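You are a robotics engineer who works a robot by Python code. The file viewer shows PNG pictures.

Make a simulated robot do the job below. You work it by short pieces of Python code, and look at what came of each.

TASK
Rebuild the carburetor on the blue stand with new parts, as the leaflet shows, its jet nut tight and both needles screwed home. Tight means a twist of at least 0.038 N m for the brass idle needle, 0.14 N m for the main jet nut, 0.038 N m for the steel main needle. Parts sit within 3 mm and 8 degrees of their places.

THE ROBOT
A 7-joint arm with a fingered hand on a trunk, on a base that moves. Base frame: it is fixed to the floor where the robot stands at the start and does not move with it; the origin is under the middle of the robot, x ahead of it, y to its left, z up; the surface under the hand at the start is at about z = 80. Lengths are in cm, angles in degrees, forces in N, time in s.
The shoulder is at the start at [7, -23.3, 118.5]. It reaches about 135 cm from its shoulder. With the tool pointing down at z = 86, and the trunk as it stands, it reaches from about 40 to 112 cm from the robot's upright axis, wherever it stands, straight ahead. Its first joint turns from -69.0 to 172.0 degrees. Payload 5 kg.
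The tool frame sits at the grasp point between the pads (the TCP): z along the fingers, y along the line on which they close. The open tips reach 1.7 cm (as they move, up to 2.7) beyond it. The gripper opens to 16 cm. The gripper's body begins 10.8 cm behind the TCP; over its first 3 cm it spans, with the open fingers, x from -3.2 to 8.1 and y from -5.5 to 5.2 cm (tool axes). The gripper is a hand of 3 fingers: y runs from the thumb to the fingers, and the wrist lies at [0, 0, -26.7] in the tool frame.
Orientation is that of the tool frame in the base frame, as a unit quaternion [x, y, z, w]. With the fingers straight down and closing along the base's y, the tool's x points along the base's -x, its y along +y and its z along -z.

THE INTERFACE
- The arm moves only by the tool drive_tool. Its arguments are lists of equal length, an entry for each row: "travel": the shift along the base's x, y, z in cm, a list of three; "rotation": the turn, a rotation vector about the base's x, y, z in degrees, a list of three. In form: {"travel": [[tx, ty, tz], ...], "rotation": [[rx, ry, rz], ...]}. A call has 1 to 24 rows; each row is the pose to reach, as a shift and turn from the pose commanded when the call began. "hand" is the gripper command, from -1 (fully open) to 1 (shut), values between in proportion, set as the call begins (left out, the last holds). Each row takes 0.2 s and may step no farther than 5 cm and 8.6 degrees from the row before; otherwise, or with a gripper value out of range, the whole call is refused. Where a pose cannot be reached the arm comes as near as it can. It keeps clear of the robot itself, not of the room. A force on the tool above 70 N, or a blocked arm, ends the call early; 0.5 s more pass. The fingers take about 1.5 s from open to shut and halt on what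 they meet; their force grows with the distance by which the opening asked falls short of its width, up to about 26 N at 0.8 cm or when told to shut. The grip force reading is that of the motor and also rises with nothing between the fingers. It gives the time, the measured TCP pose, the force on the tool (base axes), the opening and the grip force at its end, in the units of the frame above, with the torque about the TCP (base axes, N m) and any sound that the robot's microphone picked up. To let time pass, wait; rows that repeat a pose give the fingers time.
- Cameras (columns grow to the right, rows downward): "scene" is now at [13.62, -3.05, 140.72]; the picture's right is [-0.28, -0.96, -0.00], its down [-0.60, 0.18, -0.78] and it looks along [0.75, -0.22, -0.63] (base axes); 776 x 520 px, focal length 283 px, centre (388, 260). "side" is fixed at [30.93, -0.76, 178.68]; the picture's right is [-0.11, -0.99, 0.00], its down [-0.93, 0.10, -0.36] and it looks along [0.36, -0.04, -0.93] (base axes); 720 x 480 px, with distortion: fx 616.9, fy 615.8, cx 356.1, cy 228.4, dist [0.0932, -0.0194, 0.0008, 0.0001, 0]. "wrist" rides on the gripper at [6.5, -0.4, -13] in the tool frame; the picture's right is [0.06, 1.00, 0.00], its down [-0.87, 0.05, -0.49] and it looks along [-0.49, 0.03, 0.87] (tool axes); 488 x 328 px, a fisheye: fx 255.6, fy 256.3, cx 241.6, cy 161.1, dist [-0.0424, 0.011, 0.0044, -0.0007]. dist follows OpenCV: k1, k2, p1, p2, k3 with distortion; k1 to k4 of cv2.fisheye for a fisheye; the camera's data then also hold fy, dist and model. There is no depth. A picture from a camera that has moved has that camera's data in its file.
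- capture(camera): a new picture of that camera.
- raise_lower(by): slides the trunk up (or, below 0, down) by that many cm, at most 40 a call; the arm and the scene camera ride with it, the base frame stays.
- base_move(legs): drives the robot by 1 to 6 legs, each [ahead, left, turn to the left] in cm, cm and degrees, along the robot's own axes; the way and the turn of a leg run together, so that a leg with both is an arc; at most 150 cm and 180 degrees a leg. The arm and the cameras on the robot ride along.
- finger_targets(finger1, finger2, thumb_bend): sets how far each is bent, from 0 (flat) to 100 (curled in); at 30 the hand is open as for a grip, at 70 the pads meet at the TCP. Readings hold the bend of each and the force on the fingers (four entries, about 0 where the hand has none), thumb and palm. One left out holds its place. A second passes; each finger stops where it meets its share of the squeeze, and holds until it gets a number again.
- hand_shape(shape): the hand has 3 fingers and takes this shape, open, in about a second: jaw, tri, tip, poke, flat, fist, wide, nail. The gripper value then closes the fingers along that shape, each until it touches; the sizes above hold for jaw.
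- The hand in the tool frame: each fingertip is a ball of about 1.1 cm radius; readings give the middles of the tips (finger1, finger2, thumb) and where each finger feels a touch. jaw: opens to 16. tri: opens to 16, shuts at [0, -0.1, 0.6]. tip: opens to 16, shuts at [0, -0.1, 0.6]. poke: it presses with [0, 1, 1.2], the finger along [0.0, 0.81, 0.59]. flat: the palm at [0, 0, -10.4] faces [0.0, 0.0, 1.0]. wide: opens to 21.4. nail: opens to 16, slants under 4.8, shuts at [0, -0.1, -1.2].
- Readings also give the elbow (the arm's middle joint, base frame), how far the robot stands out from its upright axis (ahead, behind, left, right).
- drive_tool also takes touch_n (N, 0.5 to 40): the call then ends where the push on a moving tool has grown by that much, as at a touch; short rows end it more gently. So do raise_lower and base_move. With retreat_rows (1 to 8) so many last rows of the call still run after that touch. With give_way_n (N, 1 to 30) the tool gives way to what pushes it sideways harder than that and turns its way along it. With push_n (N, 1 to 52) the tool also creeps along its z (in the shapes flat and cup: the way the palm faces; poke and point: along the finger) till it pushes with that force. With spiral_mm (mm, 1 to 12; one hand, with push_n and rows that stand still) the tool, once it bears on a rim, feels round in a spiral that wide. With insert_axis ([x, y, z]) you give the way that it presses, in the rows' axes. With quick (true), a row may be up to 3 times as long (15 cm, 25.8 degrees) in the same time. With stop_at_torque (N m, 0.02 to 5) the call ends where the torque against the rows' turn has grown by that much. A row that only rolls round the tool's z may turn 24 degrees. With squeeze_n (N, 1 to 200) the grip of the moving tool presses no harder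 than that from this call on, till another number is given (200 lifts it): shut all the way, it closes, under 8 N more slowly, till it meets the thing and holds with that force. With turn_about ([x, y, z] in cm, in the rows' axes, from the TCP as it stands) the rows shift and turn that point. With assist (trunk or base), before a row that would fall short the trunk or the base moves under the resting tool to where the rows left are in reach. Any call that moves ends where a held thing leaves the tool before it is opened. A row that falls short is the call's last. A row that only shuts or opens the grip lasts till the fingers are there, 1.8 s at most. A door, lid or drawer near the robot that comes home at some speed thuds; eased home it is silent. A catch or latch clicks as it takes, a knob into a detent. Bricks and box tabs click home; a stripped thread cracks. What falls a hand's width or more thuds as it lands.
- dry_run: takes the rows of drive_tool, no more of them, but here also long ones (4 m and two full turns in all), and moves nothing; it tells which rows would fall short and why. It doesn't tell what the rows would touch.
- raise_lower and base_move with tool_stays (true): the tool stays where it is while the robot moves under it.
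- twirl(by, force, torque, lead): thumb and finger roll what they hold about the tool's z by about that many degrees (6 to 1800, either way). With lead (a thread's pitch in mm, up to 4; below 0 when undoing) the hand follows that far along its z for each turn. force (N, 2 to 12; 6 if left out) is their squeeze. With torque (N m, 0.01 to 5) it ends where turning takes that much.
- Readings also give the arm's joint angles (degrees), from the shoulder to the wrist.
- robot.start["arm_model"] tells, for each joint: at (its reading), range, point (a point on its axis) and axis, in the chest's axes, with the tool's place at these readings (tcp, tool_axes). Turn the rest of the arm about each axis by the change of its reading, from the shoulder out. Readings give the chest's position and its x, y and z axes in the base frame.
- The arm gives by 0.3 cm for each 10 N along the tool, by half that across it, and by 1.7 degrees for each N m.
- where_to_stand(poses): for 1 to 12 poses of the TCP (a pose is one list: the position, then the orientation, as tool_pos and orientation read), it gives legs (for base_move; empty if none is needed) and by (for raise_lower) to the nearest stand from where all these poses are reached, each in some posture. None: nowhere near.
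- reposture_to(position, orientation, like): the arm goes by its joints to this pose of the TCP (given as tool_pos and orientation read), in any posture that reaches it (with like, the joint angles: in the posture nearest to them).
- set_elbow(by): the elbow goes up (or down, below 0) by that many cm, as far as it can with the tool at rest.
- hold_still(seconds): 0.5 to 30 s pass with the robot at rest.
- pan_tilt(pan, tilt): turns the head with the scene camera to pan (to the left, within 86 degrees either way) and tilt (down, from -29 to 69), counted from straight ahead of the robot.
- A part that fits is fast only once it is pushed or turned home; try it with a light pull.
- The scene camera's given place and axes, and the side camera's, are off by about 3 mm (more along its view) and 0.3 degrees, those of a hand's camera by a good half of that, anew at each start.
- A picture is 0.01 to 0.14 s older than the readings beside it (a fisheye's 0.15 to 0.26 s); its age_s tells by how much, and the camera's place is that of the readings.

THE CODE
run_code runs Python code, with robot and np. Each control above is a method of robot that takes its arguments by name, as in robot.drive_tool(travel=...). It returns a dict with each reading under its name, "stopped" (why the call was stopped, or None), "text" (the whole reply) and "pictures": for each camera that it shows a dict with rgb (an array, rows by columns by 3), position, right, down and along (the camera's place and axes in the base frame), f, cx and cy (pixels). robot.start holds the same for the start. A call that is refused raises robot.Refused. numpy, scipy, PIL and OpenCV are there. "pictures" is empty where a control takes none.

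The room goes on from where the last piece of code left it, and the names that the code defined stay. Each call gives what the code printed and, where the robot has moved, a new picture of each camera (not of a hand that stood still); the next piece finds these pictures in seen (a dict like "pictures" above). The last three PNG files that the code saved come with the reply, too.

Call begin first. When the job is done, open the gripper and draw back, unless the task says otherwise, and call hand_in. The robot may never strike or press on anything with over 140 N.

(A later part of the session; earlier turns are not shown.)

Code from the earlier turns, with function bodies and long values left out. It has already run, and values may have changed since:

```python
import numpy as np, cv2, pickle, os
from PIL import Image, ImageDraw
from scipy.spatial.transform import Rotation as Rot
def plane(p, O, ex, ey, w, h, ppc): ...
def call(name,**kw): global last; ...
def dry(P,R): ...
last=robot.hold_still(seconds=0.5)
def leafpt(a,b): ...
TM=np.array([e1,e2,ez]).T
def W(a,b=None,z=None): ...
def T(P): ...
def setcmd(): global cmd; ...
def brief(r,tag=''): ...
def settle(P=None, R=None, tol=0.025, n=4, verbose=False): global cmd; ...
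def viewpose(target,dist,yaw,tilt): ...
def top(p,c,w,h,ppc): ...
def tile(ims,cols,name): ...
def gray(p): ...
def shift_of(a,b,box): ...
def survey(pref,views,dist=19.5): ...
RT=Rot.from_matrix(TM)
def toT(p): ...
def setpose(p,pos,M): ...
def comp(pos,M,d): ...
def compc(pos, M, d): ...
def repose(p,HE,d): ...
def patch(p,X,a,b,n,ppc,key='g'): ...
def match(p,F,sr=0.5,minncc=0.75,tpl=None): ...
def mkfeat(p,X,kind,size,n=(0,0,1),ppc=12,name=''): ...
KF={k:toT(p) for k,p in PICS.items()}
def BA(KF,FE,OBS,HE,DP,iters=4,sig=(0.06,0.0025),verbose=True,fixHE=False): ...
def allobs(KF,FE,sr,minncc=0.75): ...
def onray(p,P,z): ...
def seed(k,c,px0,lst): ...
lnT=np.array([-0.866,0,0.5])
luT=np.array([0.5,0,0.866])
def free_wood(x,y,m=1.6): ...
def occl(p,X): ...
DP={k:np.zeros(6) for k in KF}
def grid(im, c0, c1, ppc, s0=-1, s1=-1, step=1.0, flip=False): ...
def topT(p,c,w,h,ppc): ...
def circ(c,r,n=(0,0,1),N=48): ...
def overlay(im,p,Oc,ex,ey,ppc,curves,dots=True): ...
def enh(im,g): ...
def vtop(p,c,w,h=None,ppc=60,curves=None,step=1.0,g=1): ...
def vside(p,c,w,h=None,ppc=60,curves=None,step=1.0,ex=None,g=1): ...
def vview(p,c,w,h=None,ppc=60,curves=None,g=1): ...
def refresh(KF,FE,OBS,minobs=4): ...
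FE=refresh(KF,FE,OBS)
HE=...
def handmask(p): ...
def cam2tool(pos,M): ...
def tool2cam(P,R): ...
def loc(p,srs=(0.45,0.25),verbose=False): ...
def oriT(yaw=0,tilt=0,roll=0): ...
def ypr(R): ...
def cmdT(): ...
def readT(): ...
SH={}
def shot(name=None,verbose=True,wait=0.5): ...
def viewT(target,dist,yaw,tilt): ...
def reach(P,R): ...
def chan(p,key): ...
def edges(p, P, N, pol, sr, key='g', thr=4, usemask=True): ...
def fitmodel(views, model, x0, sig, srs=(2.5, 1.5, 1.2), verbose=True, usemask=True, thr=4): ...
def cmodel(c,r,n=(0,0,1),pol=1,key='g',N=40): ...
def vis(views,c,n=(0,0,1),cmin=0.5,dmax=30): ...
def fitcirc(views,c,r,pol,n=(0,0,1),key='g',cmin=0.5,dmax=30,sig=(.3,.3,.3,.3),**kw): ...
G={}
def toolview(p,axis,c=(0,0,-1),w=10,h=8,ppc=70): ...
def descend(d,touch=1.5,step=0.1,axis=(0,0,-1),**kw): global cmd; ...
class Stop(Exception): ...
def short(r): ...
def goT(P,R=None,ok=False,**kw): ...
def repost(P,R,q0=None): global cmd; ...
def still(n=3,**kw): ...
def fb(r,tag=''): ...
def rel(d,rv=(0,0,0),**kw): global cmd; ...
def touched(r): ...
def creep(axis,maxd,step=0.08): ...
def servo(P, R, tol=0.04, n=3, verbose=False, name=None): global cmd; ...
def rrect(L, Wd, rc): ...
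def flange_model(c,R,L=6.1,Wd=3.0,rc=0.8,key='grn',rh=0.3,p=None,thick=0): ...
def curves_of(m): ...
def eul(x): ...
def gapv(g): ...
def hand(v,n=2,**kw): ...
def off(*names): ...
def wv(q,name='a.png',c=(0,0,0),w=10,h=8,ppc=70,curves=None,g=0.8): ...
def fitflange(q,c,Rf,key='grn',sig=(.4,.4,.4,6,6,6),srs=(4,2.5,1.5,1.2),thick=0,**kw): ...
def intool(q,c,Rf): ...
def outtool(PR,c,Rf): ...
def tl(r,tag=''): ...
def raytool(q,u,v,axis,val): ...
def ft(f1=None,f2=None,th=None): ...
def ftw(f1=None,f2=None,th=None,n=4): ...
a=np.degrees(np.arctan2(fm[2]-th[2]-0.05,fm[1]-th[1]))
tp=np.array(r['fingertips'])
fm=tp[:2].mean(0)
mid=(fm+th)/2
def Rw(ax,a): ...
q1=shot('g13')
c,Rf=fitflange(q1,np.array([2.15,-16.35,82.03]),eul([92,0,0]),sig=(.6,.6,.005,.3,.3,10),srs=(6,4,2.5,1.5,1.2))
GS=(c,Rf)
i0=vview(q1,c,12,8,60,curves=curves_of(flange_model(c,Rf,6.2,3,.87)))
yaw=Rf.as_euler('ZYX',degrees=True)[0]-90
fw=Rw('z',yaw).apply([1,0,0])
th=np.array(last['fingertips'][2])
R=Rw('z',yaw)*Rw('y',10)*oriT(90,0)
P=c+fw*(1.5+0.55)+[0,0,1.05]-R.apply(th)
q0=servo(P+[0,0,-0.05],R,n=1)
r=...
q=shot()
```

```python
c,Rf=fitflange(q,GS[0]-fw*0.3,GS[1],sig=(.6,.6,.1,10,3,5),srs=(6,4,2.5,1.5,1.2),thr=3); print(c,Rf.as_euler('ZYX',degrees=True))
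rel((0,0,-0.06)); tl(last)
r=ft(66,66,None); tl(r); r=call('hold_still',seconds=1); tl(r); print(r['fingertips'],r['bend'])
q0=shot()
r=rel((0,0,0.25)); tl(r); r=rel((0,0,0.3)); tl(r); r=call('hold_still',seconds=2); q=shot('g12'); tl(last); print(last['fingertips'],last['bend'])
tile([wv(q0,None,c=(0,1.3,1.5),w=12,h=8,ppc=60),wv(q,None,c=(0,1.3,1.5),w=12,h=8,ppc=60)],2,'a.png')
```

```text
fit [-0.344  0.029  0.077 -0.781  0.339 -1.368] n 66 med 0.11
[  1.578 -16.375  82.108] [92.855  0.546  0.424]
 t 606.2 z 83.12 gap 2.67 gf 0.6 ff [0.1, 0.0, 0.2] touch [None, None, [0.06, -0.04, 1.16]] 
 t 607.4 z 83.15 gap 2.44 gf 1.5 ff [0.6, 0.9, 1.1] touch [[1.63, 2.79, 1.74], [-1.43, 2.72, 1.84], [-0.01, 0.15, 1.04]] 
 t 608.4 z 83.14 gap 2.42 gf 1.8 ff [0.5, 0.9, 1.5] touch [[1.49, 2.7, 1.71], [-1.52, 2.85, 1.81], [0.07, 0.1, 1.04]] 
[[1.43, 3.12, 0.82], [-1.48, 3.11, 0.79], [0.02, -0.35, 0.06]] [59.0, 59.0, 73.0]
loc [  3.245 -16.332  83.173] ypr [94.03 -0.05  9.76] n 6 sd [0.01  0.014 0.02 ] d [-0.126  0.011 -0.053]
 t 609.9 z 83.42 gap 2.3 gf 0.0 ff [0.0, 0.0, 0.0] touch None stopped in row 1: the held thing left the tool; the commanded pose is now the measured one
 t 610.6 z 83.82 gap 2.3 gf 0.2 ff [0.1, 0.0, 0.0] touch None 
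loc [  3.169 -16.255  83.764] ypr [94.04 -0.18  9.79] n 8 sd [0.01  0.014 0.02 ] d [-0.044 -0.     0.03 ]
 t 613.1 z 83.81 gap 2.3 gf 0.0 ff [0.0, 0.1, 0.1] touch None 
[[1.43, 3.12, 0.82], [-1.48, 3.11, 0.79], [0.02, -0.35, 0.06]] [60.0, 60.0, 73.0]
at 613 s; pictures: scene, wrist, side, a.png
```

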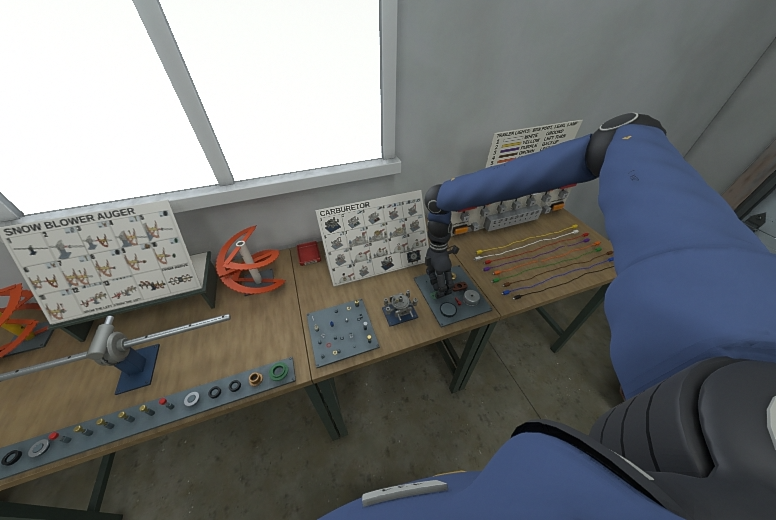

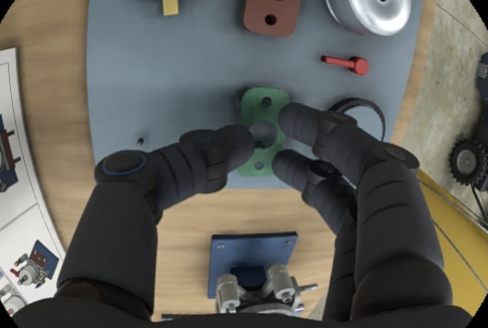

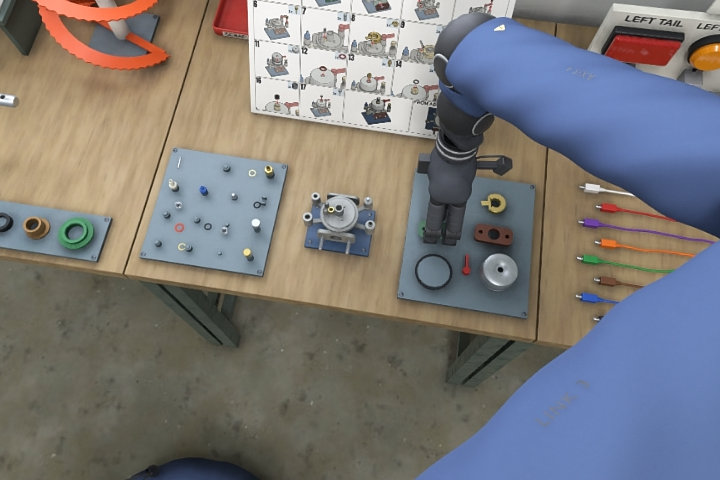

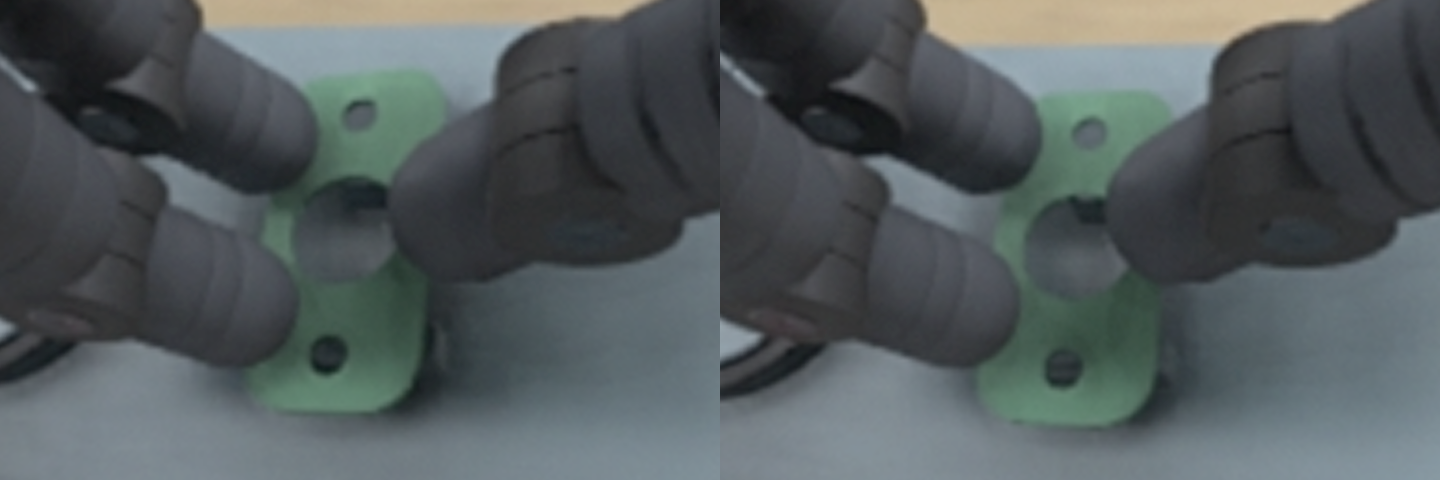

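```python
goT(cmdT()[0]+[0,0,3],step=0.8); goT((2,-17,95),oriT(90,0)); call('hand_shape',shape='tip'); hand(gapv(7),3,squeeze_n=10)
goT((1.5,-16.4,86.5),oriT(90,0)); q1=shot('g14'); goT((1.5,-16.4,86.5),oriT(30,0)); q2=shot('g15')
def fitflangeN(V,c,Rf,key='grn',sig=(.4,.4,.4,6,6,6),srs=(4,2.5,1.5,1.2),thick=0,**kw):
    x=fitmodel(V,lambda x,p:flange_model(c+x[:3],Rot.from_rotvec(x[3:],degrees=True)*Rf,6.2,3.0,0.87,key=key,p=p,thick=thick),np.zeros(6),sig,srs,**kw)
    return c+x[:3],Rot.from_rotvec(x[3:],degrees=True)*Rf
c,Rf=fitflangeN([q1,q2],np.array([1.3,-16.35,82.03]),eul([92,0,0]),sig=(.6,.6,.3,10,10,10),srs=(7,5,2.5,1.5,1.2)); print(c,Rf.as_euler('ZYX',degrees=True)); GS=(c,Rf)
tile([vview(q_,c,12,8,60,curves=curves_of(flange_model(c,Rf,6.2,3,.87))) for q_ in(q1,q2)],2,'a.png')
```

```text
loc [  1.505 -16.507  86.432] ypr [89.81  0.12 -0.15] n 27 sd [0.013 0.011 0.017] d [ 0.051 -0.075 -0.019]
loc [  1.526 -16.523  86.502] ypr [29.91 -0.05  0.25] n 42 sd [0.009 0.008 0.009] d [ 0.03  -0.021  0.009]
  fit [ 0.147  0.081 -0.025  0.357 -1.423  1.51 ] n 304 med 0.11
[  1.447 -16.269  82.005] [93.514 -0.288 -1.438]
at 623 s; pictures: scene, wrist, side, a.png
```

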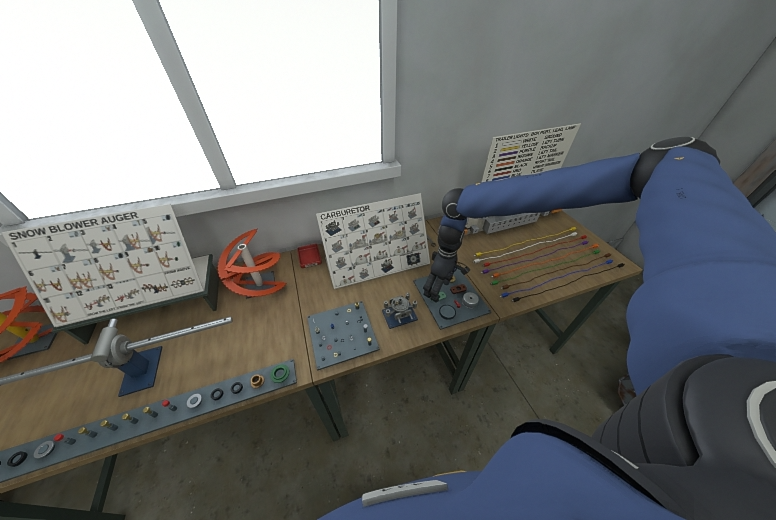

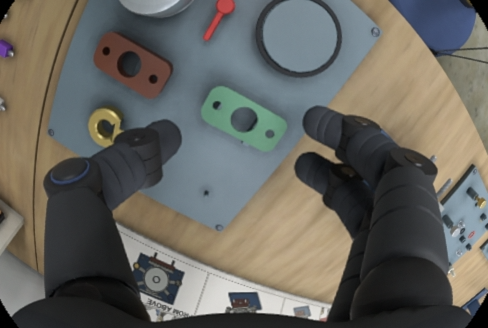

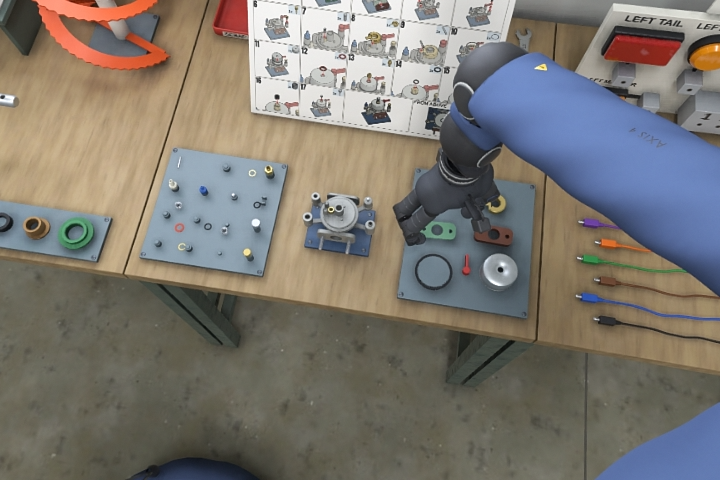

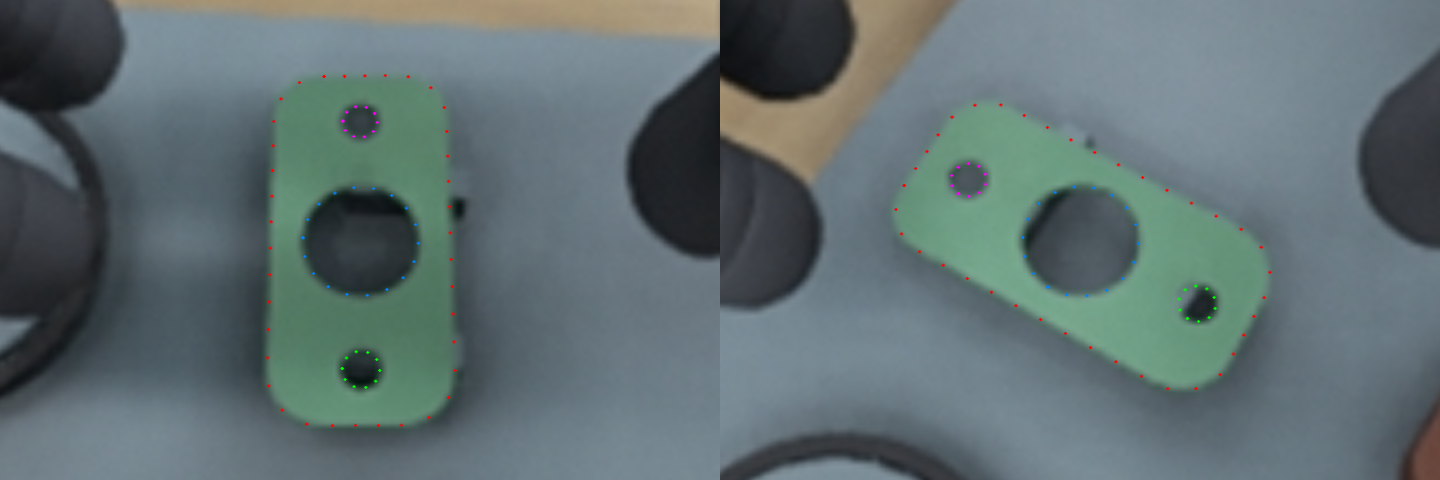

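```python
goT((1.5,-16.4,87),oriT(93.5,0)); hand(gapv(1.25),3,squeeze_n=10)
R=oriT(93.5,0); P=np.array([c[0],c[1],83.57])-R.apply([0,-0.24,0])
q=servo(P+[0,0,0.5],R,verbose=True); print(last['fingertips'])
for i in range(10):
    r=rel((0,0,-0.1)); 
    if touched(r): tl(r,i)
    if sum(r['finger forces'])>1.5: break
q0=shot()
r=still(8,push_n=2,hand=1,squeeze_n=4); tl(r); print(r['fingertips'])
r=still(4); tl(r)
r=rel((0,0,0.3)); tl(r); r=rel((0,0,0.3)); tl(r); r=call('hold_still',seconds=2); q=shot('g16'); tl(last); print(last['fingertips'])
tile([wv(q0,None,c=(0,0,1.5),w=12,h=8,ppc=60),wv(q,None,c=(0,0,1.5),w=12,h=8,ppc=60)],2,'a.png')
```

```text
servo [-0.004  0.188  0.045] [0.11 0.16 0.06] 11
  servo [-0.01  -0.017 -0.023] [0.06 0.16 0.06] 11
[[1.52, 1.65, 0.65], [-1.62, 1.56, 0.58], [0.02, -1.81, 0.49]]
3 t 631.3 z 83.8 gap 1.12 gf 0.0 ff [0.0, 0.1, 1.2] touch [None, None, [-0.19, -1.85, 1.63]] 
4 t 631.9 z 83.76 gap 1.25 gf 0.1 ff [0.0, 0.3, 1.6] touch [None, [-1.52, 1.3, 1.64], [-0.32, -1.9, 1.69]] 
loc [  1.265 -16.198  83.66 ] ypr [93.42 -0.1  -0.15] n 12 sd [0.009 0.013 0.019] d [-0.131 -0.048  0.038]
 t 634.4 z 83.61 gap 0.24 gf 4.2 ff [4.1, 3.8, 5.8] touch [[1.49, 0.98, 1.63], [-1.48, 1.04, 1.67], [0.13, -1.51, 1.62]] 
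[[1.46, 1.15, 0.58], [-1.5, 1.09, 0.59], [-0.07, -1.34, 0.41]]
 t 635.3 z 83.61 gap 0.24 gf 4.4 ff [4.2, 3.9, 5.9] touch [[1.5, 0.99, 1.6], [-1.48, 1.03, 1.73], [0.11, -1.47, 1.58]] 
 t 635.9 z 83.93 gap 0.23 gf 3.8 ff [4.3, 4.0, 5.9] touch [[1.48, 1.0, 1.71], [-1.5, 0.97, 1.67], [-0.05, -1.5, 1.69]] 
 t 636.4 z 84.3 gap 0.23 gf 4.0 ff [4.3, 4.0, 6.0] touch [[1.45, 1.05, 1.72], [-1.5, 1.0, 1.76], [-0.01, -1.5, 1.7]] 
loc [  1.265 -16.175  84.229] ypr [93.45 -0.11 -0.16] n 10 sd [0.009 0.014 0.018] d [-0.072 -0.013 -0.004]
 t 638.9 z 84.26 gap 0.23 gf 3.9 ff [4.2, 3.9, 5.9] touch [[1.5, 1.04, 1.67], [-1.49, 0.98, 1.67], [-0.04, -1.52, 1.66]] 
[[1.46, 1.15, 0.58], [-1.5, 1.09, 0.59], [-0.07, -1.34, 0.41]]
at 639 s; pictures: scene, wrist, side, a.png
```

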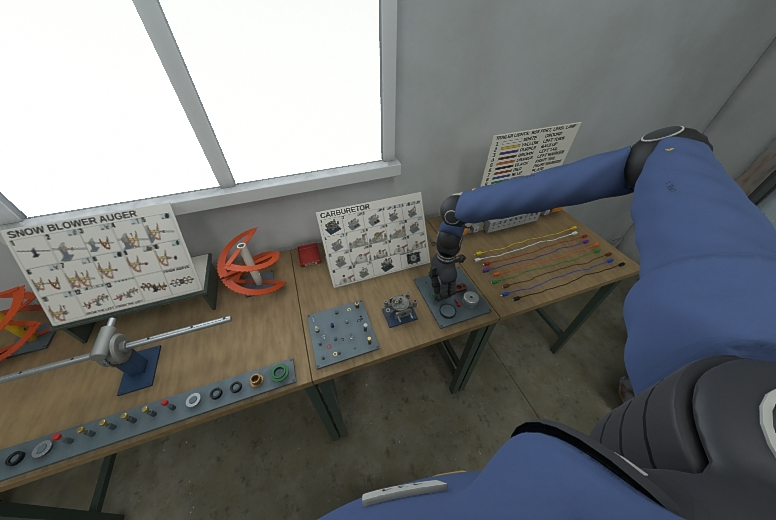

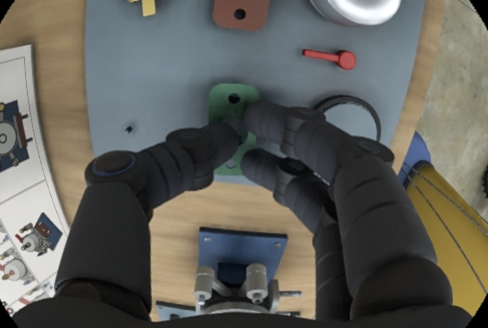

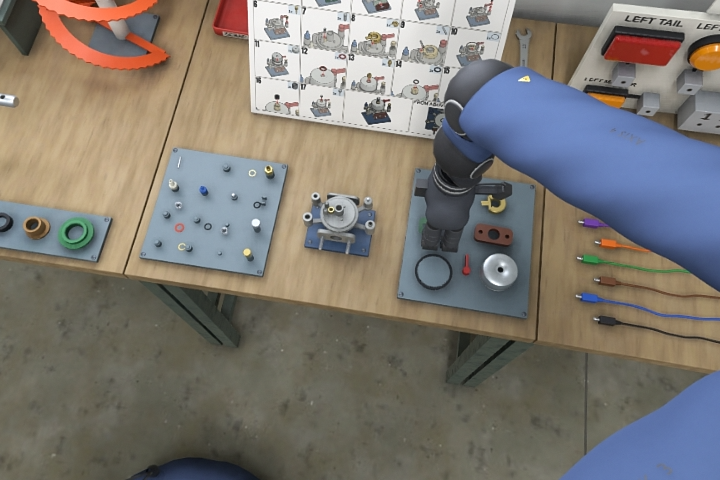

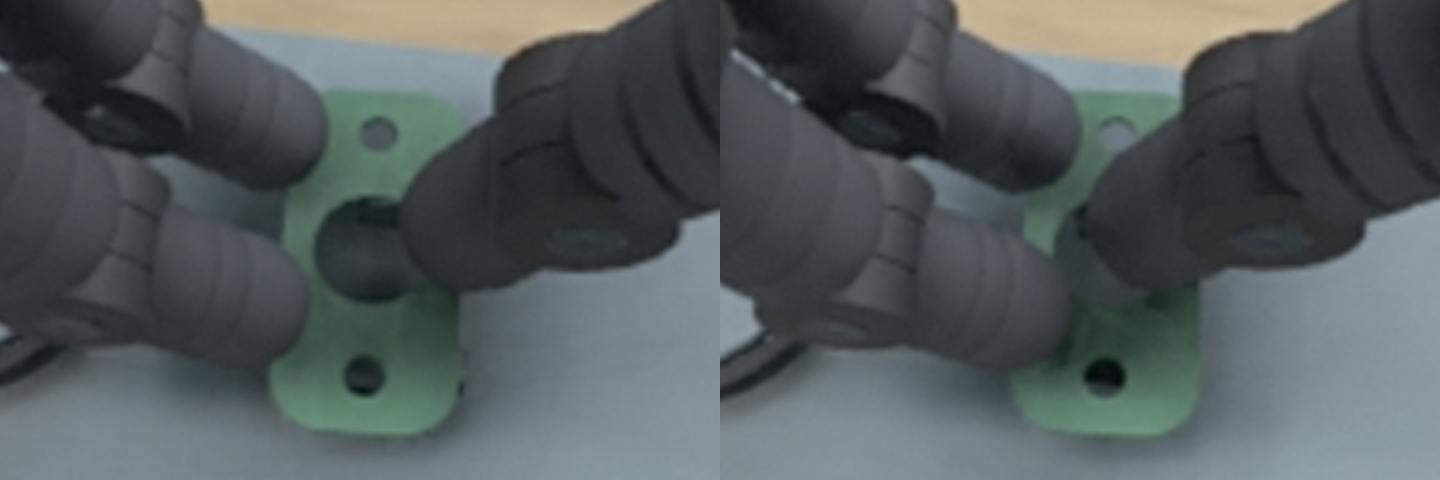

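```python
P,R=q['true']
c,Rf=fitflange(q,P+R.apply([0,-0.3,1.56]),R*Rot.from_euler('x',180,degrees=True),sig=(.3,.3,.003,.5,.5,4),srs=(4,2.5,1.5,1.2),thr=3); GT=intool(q,c,Rf); print(GT[0],GT[1].as_euler('ZYX',degrees=True))
def mountR(al,GT): 
    yaw=GT[1].as_euler('ZYX',degrees=True)[0]
    return Rw('y',-(90-al))*oriT(90,0)*Rot.from_euler('z',-yaw*0+yaw,degrees=True).inv().inv()**0 if False else Rw('y',-(90-al))*oriT(90,0)*Rot.from_euler('z',-yaw,degrees=True)
R=mountR(16,GT); print('gasket long axis',(R*GT[1]).apply([1,0,0]),'normal',(R*GT[1]).apply([0,0,1]))
goT(cmdT()[0]+[0,0,3],step=1); goT((0,-16,96),oriT(90,0),step=2.5)
P=np.array([-8.5,-0.04,86.2])-R.apply(GT[0]); print(P)
mid=(np.array([-11,-4,95.]),Rw('y',-45)*oriT(90,0))
print(dry(W(mid[0]),RT*mid[1])[:120]); goT(*mid,step=2.5,rstep=6); print(last['joint angles']); tl(last)
print(dry(W(P+[0,0,3]),RT*R)[:160]); goT(P+[0,0,3],R,step=2,rstep=5); print(last['joint angles']); tl(last)
q=shot('m0')
```

```text
fit [ 0.217 -0.096 -0.     0.055 -0.065  0.09 ] n 57 med 0.09
[ 0.109 -0.51   1.561] [  -0.089   -0.051 -179.931]
gasket long axis [ 0.001 -1.    -0.   ] normal [-0.962 -0.001  0.274]
[-10.141   0.07   86.14 ]
every row is in reach
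fingertips at the last pose, as now bent (base frame): [[57.5, -4.9, 93.8], [58.3, -2.0, 93.8], [5
[66.5, 71.8, -120.0, 138.0, 16.6, -64.3, -96.1]
 t 644.1 z 94.79 gap 0.24 gf 3.9 ff [3.4, 3.0, 3.4] touch [[1.48, 0.89, 1.7], [-1.43, 0.91, 1.72], [0.02, -1.56, 1.75]] 
every row is in reach
fingertips at the last pose, as now bent (base frame): [[60.0, -1.2, 88.1], [60.8, 1.7, 88.1], [60.9, 0.1, 90.4]]
[27.2, 54.5, -103.6, 122.8, 83.6, -32.3, -153.4]
 t 646.1 z 89.03 gap 0.24 gf 3.8 ff [2.0, 2.2, 2.9] touch [[1.49, 0.92, 1.72], [-1.45, 0.9, 1.68], [0.05, -1.63, 1.77]] 
loc [-10.202   0.014  89.047] ypr [ 90.09   0.41 -73.96] n 10 sd [0.035 0.033 0.046] d [ 0.019 -0.083 -0.035]
at 647 s; pictures: scene, wrist, side
```

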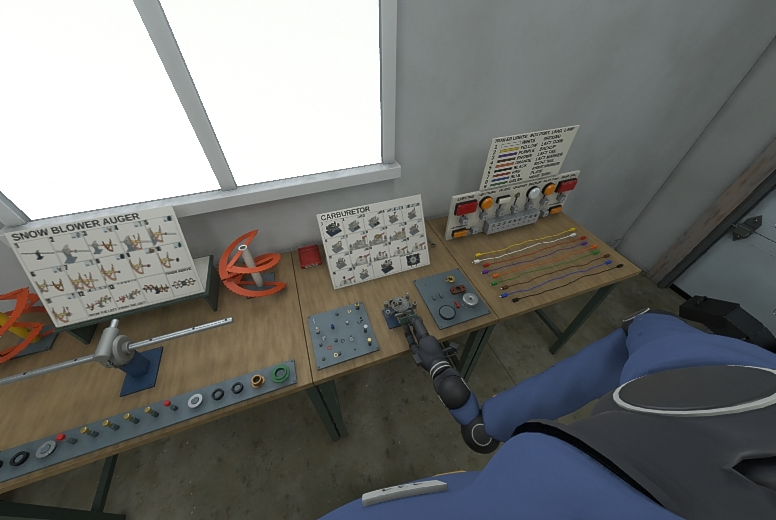

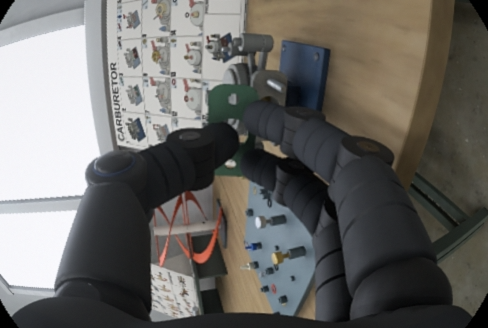

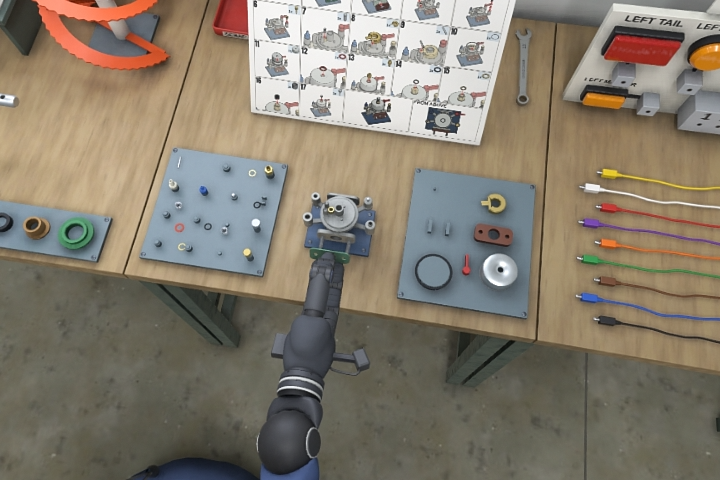

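```python
for k in('D0','D1','D2','D3','D4','D5'): KF[k]=SH[k]; DP[k]=SH[k]['d'].copy()
n0=len(FE)
for k,a,b in(('L0',8.7,21),('L1',21,21),('L2',33.3,21),('L3',33.3,13),('L4',21,13),('L5',8.7,13)):
    cc=T(leafpt(a,b)); im=plane(KF[k],cc,[0,-1,0],-luT,13,(14 if b>20 else 6),8); g=cv2.cvtColor(im,cv2.COLOR_RGB2GRAY); h_,w_=g.shape
    for u,v in cv2.goodFeaturesToTrack(g,12 if b>20 else 6,0.05,18,blockSize=7)[:,0]:
        F=mkfeat(KF[k],cc+np.array([0,-1,0])*(u-w_/2)/8-luT*(v-h_/2)/8,'leaf',3.2,lnT,7)
        if F: FE.append(F)
for sr in(0.6,0.35):
    OBS=allobs(KF,FE,sr); HE=BA(KF,FE,OBS,HE,DP,3)
cnt=np.bincount([o[0] for ob in OBS.values() for o in ob],minlength=len(FE)); print(cnt[n0:])
FE=[F for i,F in enumerate(FE) if i<n0 or cnt[i]>=5]
LX=np.array([F['X'] for F in FE if F['kind']=='leaf']); A_=np.c_[LX[:,1:],np.ones(len(LX))]; co=np.linalg.lstsq(A_,LX[:,0],rcond=None)[0]; print(co,np.std(A_@co-LX[:,0]))
R=mountR(16,GT); P=np.array([-7.3,-0.03,85.9])-R.apply(GT[0])
goT(P,R,step=1,touch_n=3); print(last['joint angles']); tl(last); q=shot('m1')
def studs():
    out=[]
    for y in(2.17,-2.23):
        out.append(circ((-6.15,y,84.89),0.25,(1,0,0),24)); out.append(np.array([[-6.15,y,84.89],[-3.75,y,84.89]]))
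    Pp,N=rrect(6.2,3,.87); out.append(np.c_[np.full(len(Pp),-3.75),Pp[:,0]-0.035,Pp[:,1]+84.9]); out.append(circ((-3.75,-0.035,84.9),.98,(1,0,0)))
    return out
def upview(q,c,w,h,ppc,curves=None,g=0.7):
    c=np.array(c,float); v=c-q['position']; v/=np.linalg.norm(v); ex=np.cross(v,[0,0,1]); ex/=np.linalg.norm(ex); ey=np.cross(v,ex)
    return overlay(enh(plane(q,c,ex,ey,w,h,ppc),g),q,c,ex,ey,ppc,curves)
c,Rf=fitflange(q,*outtool(q['true'],*GT),sig=(.15,.15,.15,1,1,1),srs=(3,2,1.2),thr=2); print(intool(q,c,Rf)[0])
tile([upview(q,(-6.5,-1,85.2),10,8,75,studs()+curves_of(flange_model(c,Rf,6.2,3,.87))),upview(q,(-6.5,-1,85.2),10,8,75)],2,'a.png')
```

```text
obs 2459 med 0.87 >4: 112 HE [0.108 0.134 0.234] [-0.107 -0.06   0.032] zt 79.996 dp std [0.063 0.065 0.058 0.063 0.064 0.054]
obs 2315 med 0.79 >4: 42 HE [0.108 0.134 0.234] [-0.106 -0.058  0.032] zt 79.994 dp std [0.063 0.065 0.059 0.065 0.064 0.054]
[ 1  2  2  2  6  2  1  5  7  3  6  2  1  2  4  1  2  2  1  3  5  9  2  5  2  1  2  1  3  1  2  1  6  2  3  1 10 11  8  5 13  9  7 10  7  9  6  6 10
  9  7 12 10  9]
[  0.007   0.575 -26.658] 0.009942833961883632
[21.1, 53.5, -95.3, 118.2, 77.2, -30.6, -150.0]
 t 648.7 z 85.78 gap 0.24 gf 3.6 ff [2.0, 2.2, 3.0] touch [[1.54, 0.85, 1.67], [-1.52, 0.8, 1.72], [-0.06, -1.67, 1.71]] 
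loc [-9.017  0.077 85.81 ] ypr [ 90.07   0.41 -73.9 ] n 10 sd [0.039 0.035 0.048] d [ 0.013 -0.065 -0.037]
  fit [ 0.025  0.065  0.038  0.168 -0.033  0.024] n 35 med 0.07
[ 0.044 -0.554  1.575]
at 649 s; pictures: scene, wrist, side, a.png
```

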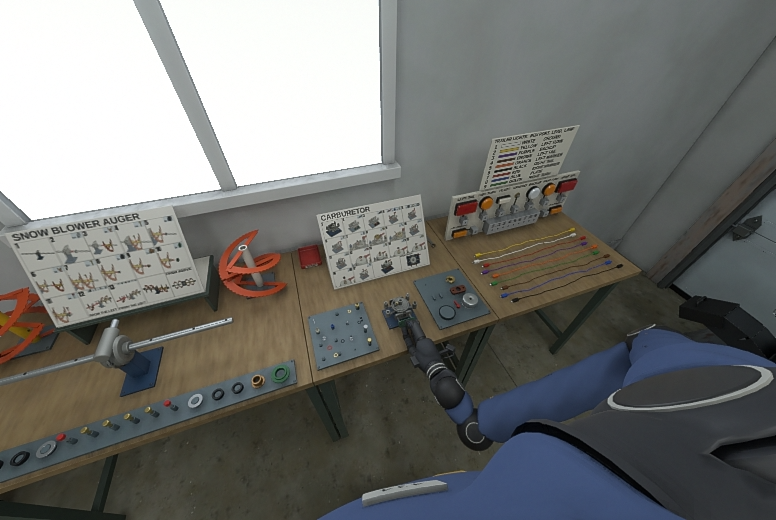

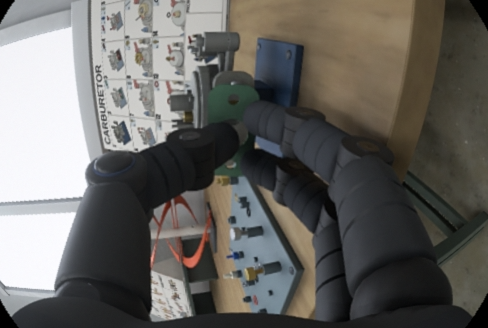

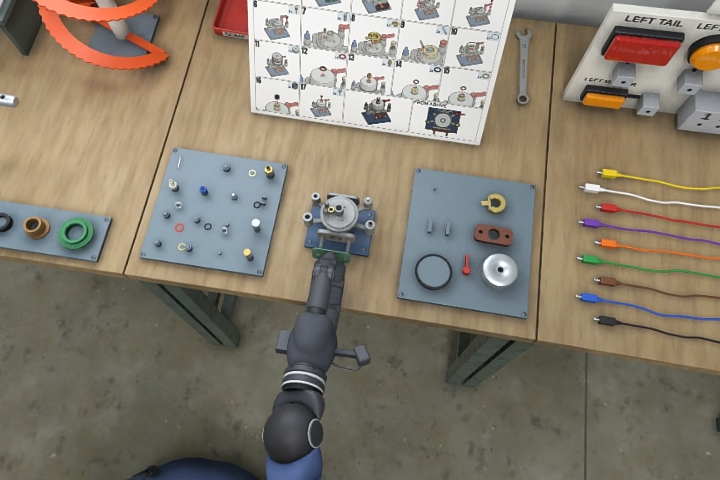

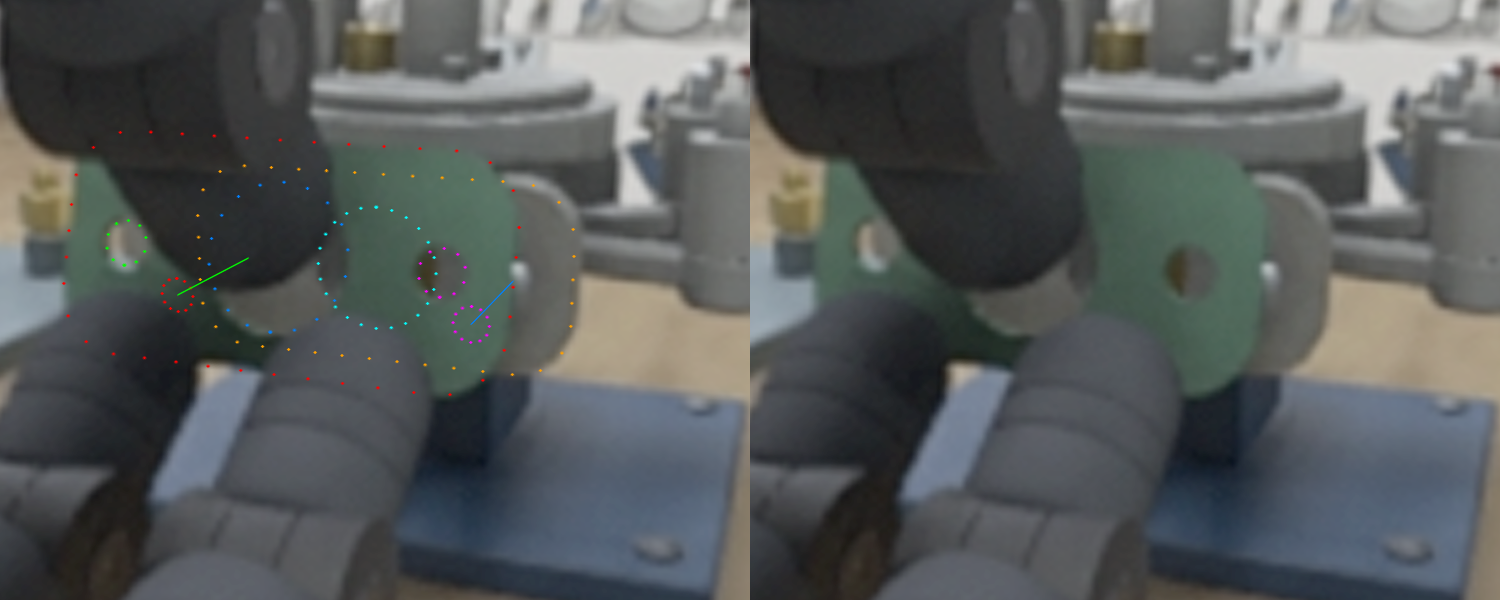

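```python
GT=(np.array([0.06,-0.55,1.57]),GT[1])
def gpose(cw,al):
    R=mountR(al,GT); return np.array(cw)-R.apply(GT[0]),R
def Fm(n=0.6):
    r=call('hold_still',seconds=n); return np.array(r['mean force'])@TM
print(Fm(1.0))
goT(*gpose((-7.0,-0.03,84.89),16),step=0.3,touch_n=2); print(Fm()); tl(last)
for al in(15,14,13,12,11,10):
    goT(*gpose((-7.0,-0.03,84.89),al)); F=Fm(); tl(last,al); print('   F',F)
    if F[2]>0.9: break
q=shot('m2'); print(outtool(q['true'],*GT)[0],last['joint angles'])
```

```text
[-0.218 -0.226 -0.1  ]
[-0.286 -0.317 -0.07 ]
 t 652.1 z 84.85 gap 0.24 gf 3.9 ff [2.1, 2.2, 3.2] touch [[1.48, 0.91, 1.76], [-1.57, 0.93, 1.71], [-0.02, -1.6, 1.69]] 
15 t 653.2 z 84.7 gap 0.24 gf 4.0 ff [2.1, 2.2, 3.2] touch [[1.45, 0.95, 1.66], [-1.45, 0.87, 1.72], [0.01, -1.58, 1.74]] 
   F [-0.125  0.038 -0.37 ]
14 t 654.4 z 84.7 gap 0.24 gf 4.2 ff [2.3, 2.2, 3.1] touch [[1.55, 0.86, 1.65], [-1.53, 0.89, 1.72], [0.05, -1.61, 1.71]] 
   F [-0.201  0.09   0.14 ]
13 t 655.5 z 84.66 gap 0.24 gf 4.3 ff [2.2, 2.2, 3.2] touch [[1.49, 0.87, 1.69], [-1.53, 0.94, 1.7], [0.08, -1.65, 1.66]] 
   F [-0.272 -0.178  0.24 ]
12 t 656.5 z 84.71 gap 0.23 gf 3.5 ff [3.7, 2.6, 4.3] touch [[1.52, 0.85, 1.7], [-1.47, 0.87, 1.75], [0.01, -1.59, 1.62]] 
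   F [-1.359  0.114  1.86 ]
loc [-8.75  -0.07  84.714] ypr [ 90.06   0.21 -77.49] n 8 sd [0.024 0.039 0.05 ] d [-0.029  0.018 -0.028]
[-7.098 -0.129 84.91 ] [11.5, 52.0, -83.4, 115.3, 72.6, -24.0, -150.5]
at 657 s; pictures: scene, wrist, side
```

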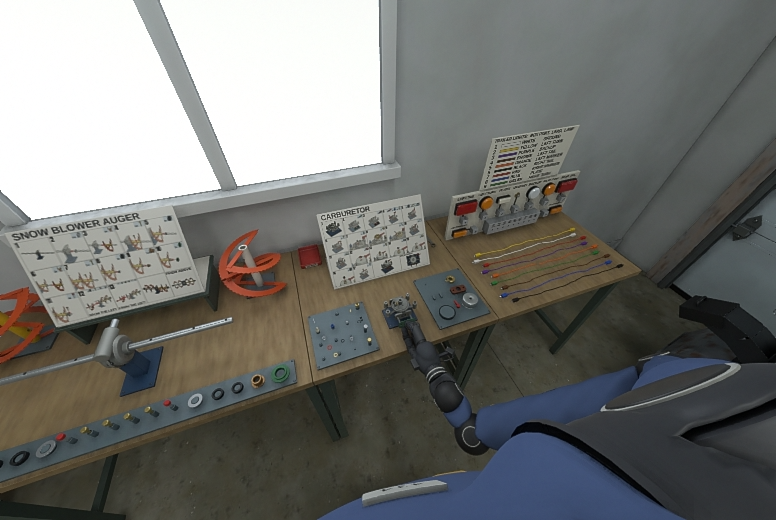

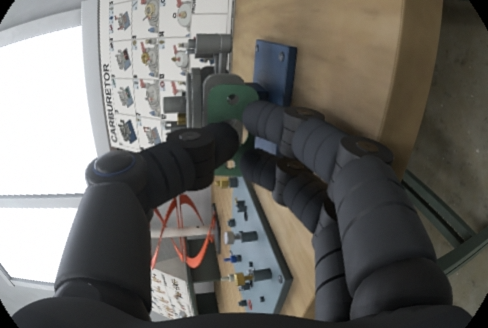

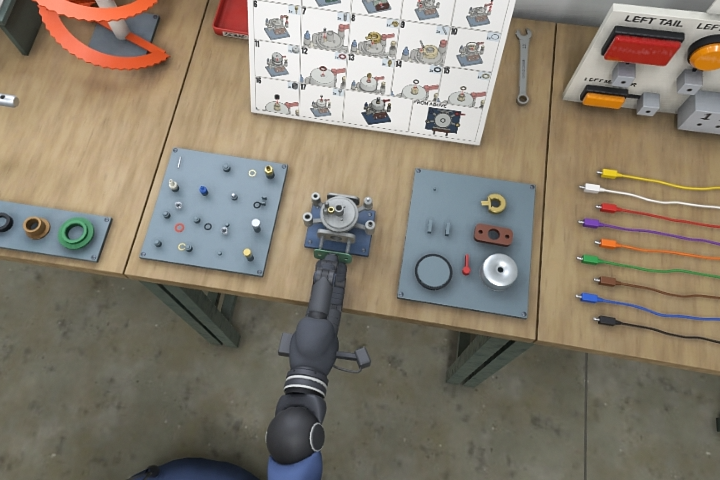

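```python
goT(*gpose((-7.6,-0.03,86),17),step=0.7); goT(*gpose((-11,-0.03,93),20),step=2)
P0,Rm=gpose((-11,-0.03,93),20)
for a in(60,120,180):
    R=Rm*Rot.from_euler('z',a,degrees=True); goT(P0,R,rstep=7)
print(last['joint angles']); tl(last)
def mountR(al,GT):
    yaw=GT[1].as_euler('ZYX',degrees=True)[0]
    return Rw('y',-(90-al))*oriT(-90,0)*Rot.from_euler('z',-yaw,degrees=True)
print((mountR(20,GT)*R.inv()).magnitude())
goT(*gpose((-7.3,-0.03,87.5),17),step=2); goT(*gpose((-7.0,-0.03,84.89),17),step=0.3,touch_n=2); print(Fm()); tl(last)
for al in(15,13,12,11,10,9,8):
    goT(*gpose((-7.0,-0.03,84.89),al)); F=Fm(); print(al,'F',F,last['finger forces'])
    if F[2]>0.9: break
q=shot('m2'); print(outtool(q['true'],*GT)[0],last['joint angles'])
c,Rf=fitflange(q,*outtool(q['true'],*GT),sig=(.15,.15,.15,1,1,1),srs=(3,2,1.2),thr=2); print(intool(q,c,Rf)[0])
tile([upview(q,(-6.5,1,85.2),10,8,75,studs()+curves_of(flange_model(c,Rf,6.2,3,.87))),upview(q,(-6.5,1,85.2),10,8,75)],2,'a.png')
```

```text
[2.1, 56.3, -71.2, 131.7, 68.6, -33.4, 19.0]
 t 665.9 z 93.03 gap 0.18 gf 3.4 ff [2.4, 2.0, 4.7] touch [[1.46, 0.91, 1.72], [-1.56, 0.9, 1.76], [0.08, -1.57, 1.64]] 
2.077037090527612e-16
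[-0.162 -0.013  0.11 ]
 t 669.9 z 85.8 gap 0.18 gf 4.2 ff [2.5, 2.2, 4.8] touch [[1.55, 0.88, 1.76], [-1.59, 0.94, 1.74], [0.0, -1.62, 1.7]] 
15 F [-0.35   0.142 -0.04 ] [2.5, 2.1, 0.0, 0.0, 4.6, 0.1]
13 F [ 0.209 -0.233  0.19 ] [2.5, 2.1, 0.1, 0.0, 4.7, 0.1]
12 F [-0.122  0.143 -0.18 ] [2.5, 2.1, 0.0, 0.0, 4.8, 0.0]
11 F [ 0.269 -0.3    0.   ] [2.6, 2.2, 0.1, 0.1, 4.8, 0.0]
10 F [ 0.281 -0.078 -0.36 ] [2.6, 2.1, 0.1, 0.1, 4.9, 0.0]
9 F [-0.793  0.394  1.99 ] [2.7, 2.3, 0.0, 0.0, 7.4, 0.0]
loc [-8.502 -0.155 85.728] ypr [-90.11  -0.31  80.79] n 8 sd [0.04  0.044 0.052] d [-0.025  0.034  0.006]
[-7.04  -0.094 84.934] [2.8, 50.2, -71.7, 114.8, 67.8, -18.3, 27.8]
  fit [-0.011 -0.007 -0.008 -0.091  0.07  -0.033] n 8 med 0.05
[ 0.053 -0.559  1.561]
at 677 s; pictures: scene, wrist, side, a.png
```

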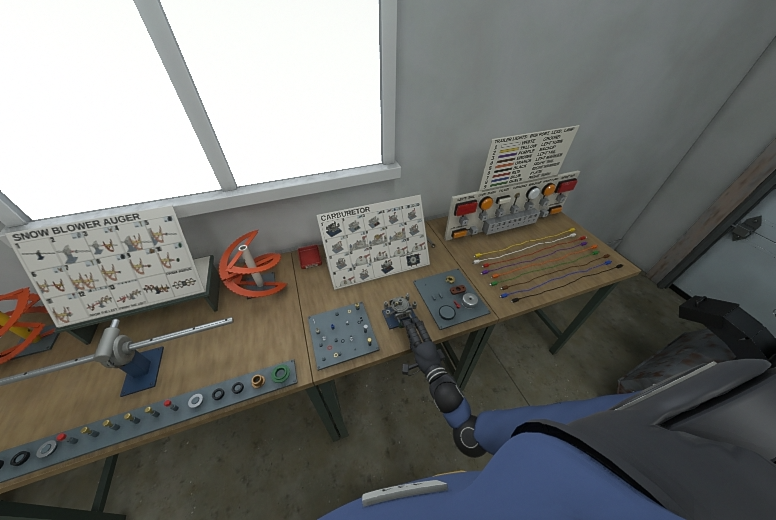

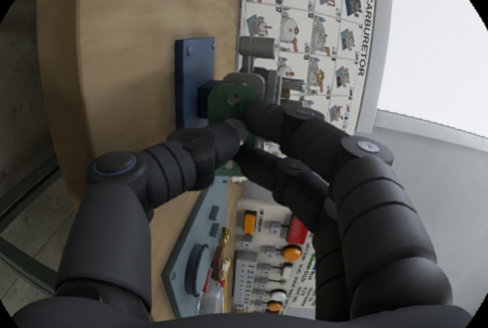

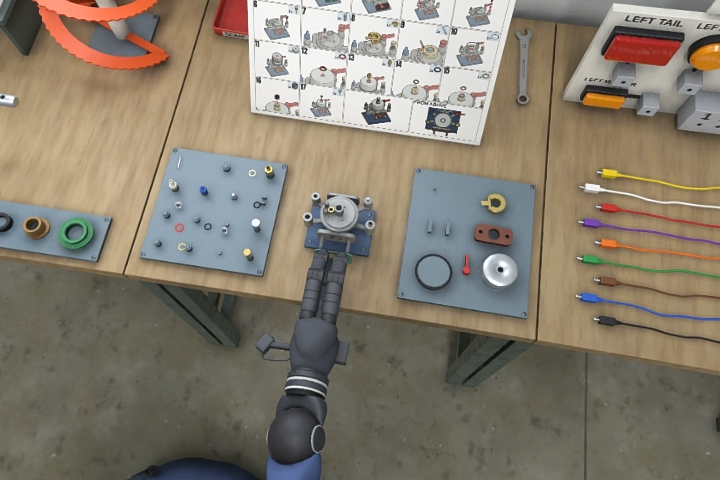

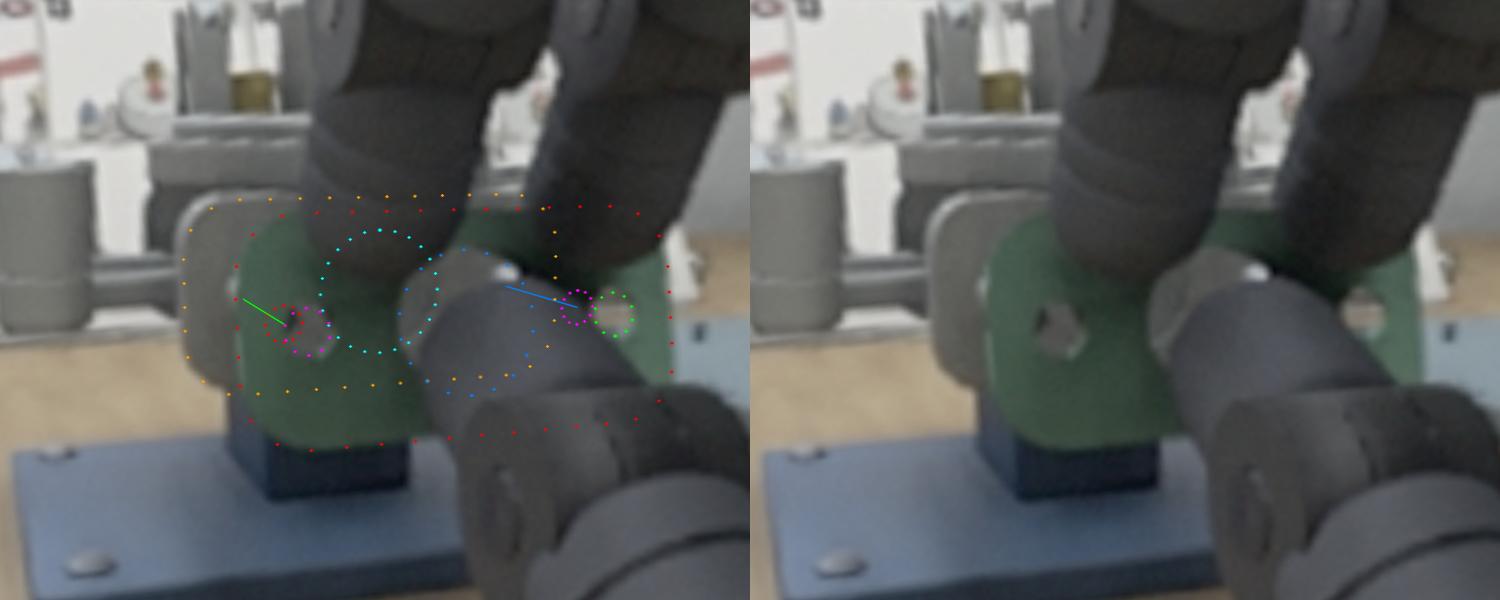

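```python
def seg(a,b,n,pol=0,key='g',N=14):
    P=np.linspace(np.array(a,float),np.array(b,float),N); return (P,np.tile(np.array(n,float),(N,1)),pol,key)
def plate_model(x,p):
    x0,x1,y0,y1,z=x; o=p['position']; out=[]
    zz=lambda vis_: 80.0 if vis_ else z
    out.append(seg((x0,y0+.3,zz(o[0]<x0)),(x0,y1-.3,zz(o[0]<x0)),(-1,0,0),-1,'blu'))
    out.append(seg((x1,y0+.3,zz(o[0]>x1)),(x1,y1-.3,zz(o[0]>x1)),(1,0,0),-1,'blu'))
    out.append(seg((x0+.3,y0,zz(o[1]<y0)),(x1-.3,y0,zz(o[1]<y0)),(0,-1,0),-1,'blu'))
    out.append(seg((x0+.3,y1,zz(o[1]>y1)),(x1-.3,y1,zz(o[1]>y1)),(0,1,0),-1,'blu'))
    return out
CV=[KF[k] for k in KF if k[0] in 'CD']
xp=fitmodel(CV,plate_model,[-4.3,3.9,-5.35,5.3,80.6],[.5]*5,(5,3,1.5,1.2),thr=6)
def cyl_sil(p,c,r,z0,z1,pol=0,key='B',ax=(0,0,1),N=10):
    ax=np.array(ax,float); c=np.array(c,float); v=p['position']-c; v-=ax*(v@ax); d=np.linalg.norm(v); v/=d; s_=np.cross(ax,v); out=[]
    for sg in(1,-1):
        n=v*r/d+sg*s_*np.sqrt(1-(r/d)**2); out.append(seg(c+r*n+ax*z0,c+r*n+ax*z1,n,pol,key,N))
    return out
def stud_model(x,p):
    return cyl_sil(p,(0,x[0],x[2]),x[3],-5.9,-4.6,0,'g',(1,0,0))+cyl_sil(p,(0,x[1],x[2]),x[3],-5.9,-4.6,0,'g',(1,0,0))
xst=fitmodel([KF[k] for k in('C0','C4','C6','C8','C9','C12','C13','C3','C7')],lambda x,p:[m[:2]+(-1,'blu') for m in stud_model(x,p)],[2.17,-2.23,84.89,.25],[.2]*4,(2,1.5,1.2))
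for nm,c_,r_,pol,key in[('col_in',G['col_in'][:3],.48,1,'g'),('FL_in',G['FL_in'][:3],.3,1,'g'),('NL_in',G['NL_in'][:3],.38,1,'g')]:
    print(nm,end=''); fitcirc(CV,c_,r_,pol,key=key)
def flo(x):
    Pp,N=rrect(x[3],x[4],x[5]); return np.c_[np.full(len(Pp),x[0]),Pp[:,0]+x[1],Pp[:,1]+x[2]],np.c_[np.zeros(len(N)),N[:,0],N[:,1]]
print('bore',end=''); G['bore']=fitcirc(CV,(-3.75,0,84.9),.97,1,n=(-1,0,0),cmin=0.3)
```

```text
fit [-4.479  3.819 -5.495  5.385 80.772] n 666 med 0.26
  fit [ 2.151 -2.244 84.925  0.268] n 311 med 0.1
col_in  fit [-0.326 -0.039 89.522  0.473] n 520 med 0.22
FL_in  fit [ 2.29   4.359 86.748  0.294] n 510 med 0.15
NL_in  fit [-1.524  4.959 86.745  0.38 ] n 560 med 0.16
bore  fit [-3.744 -0.038 84.911  0.981] n 240 med 0.15
at 677 s; pictures: none, as the robot has not moved
```

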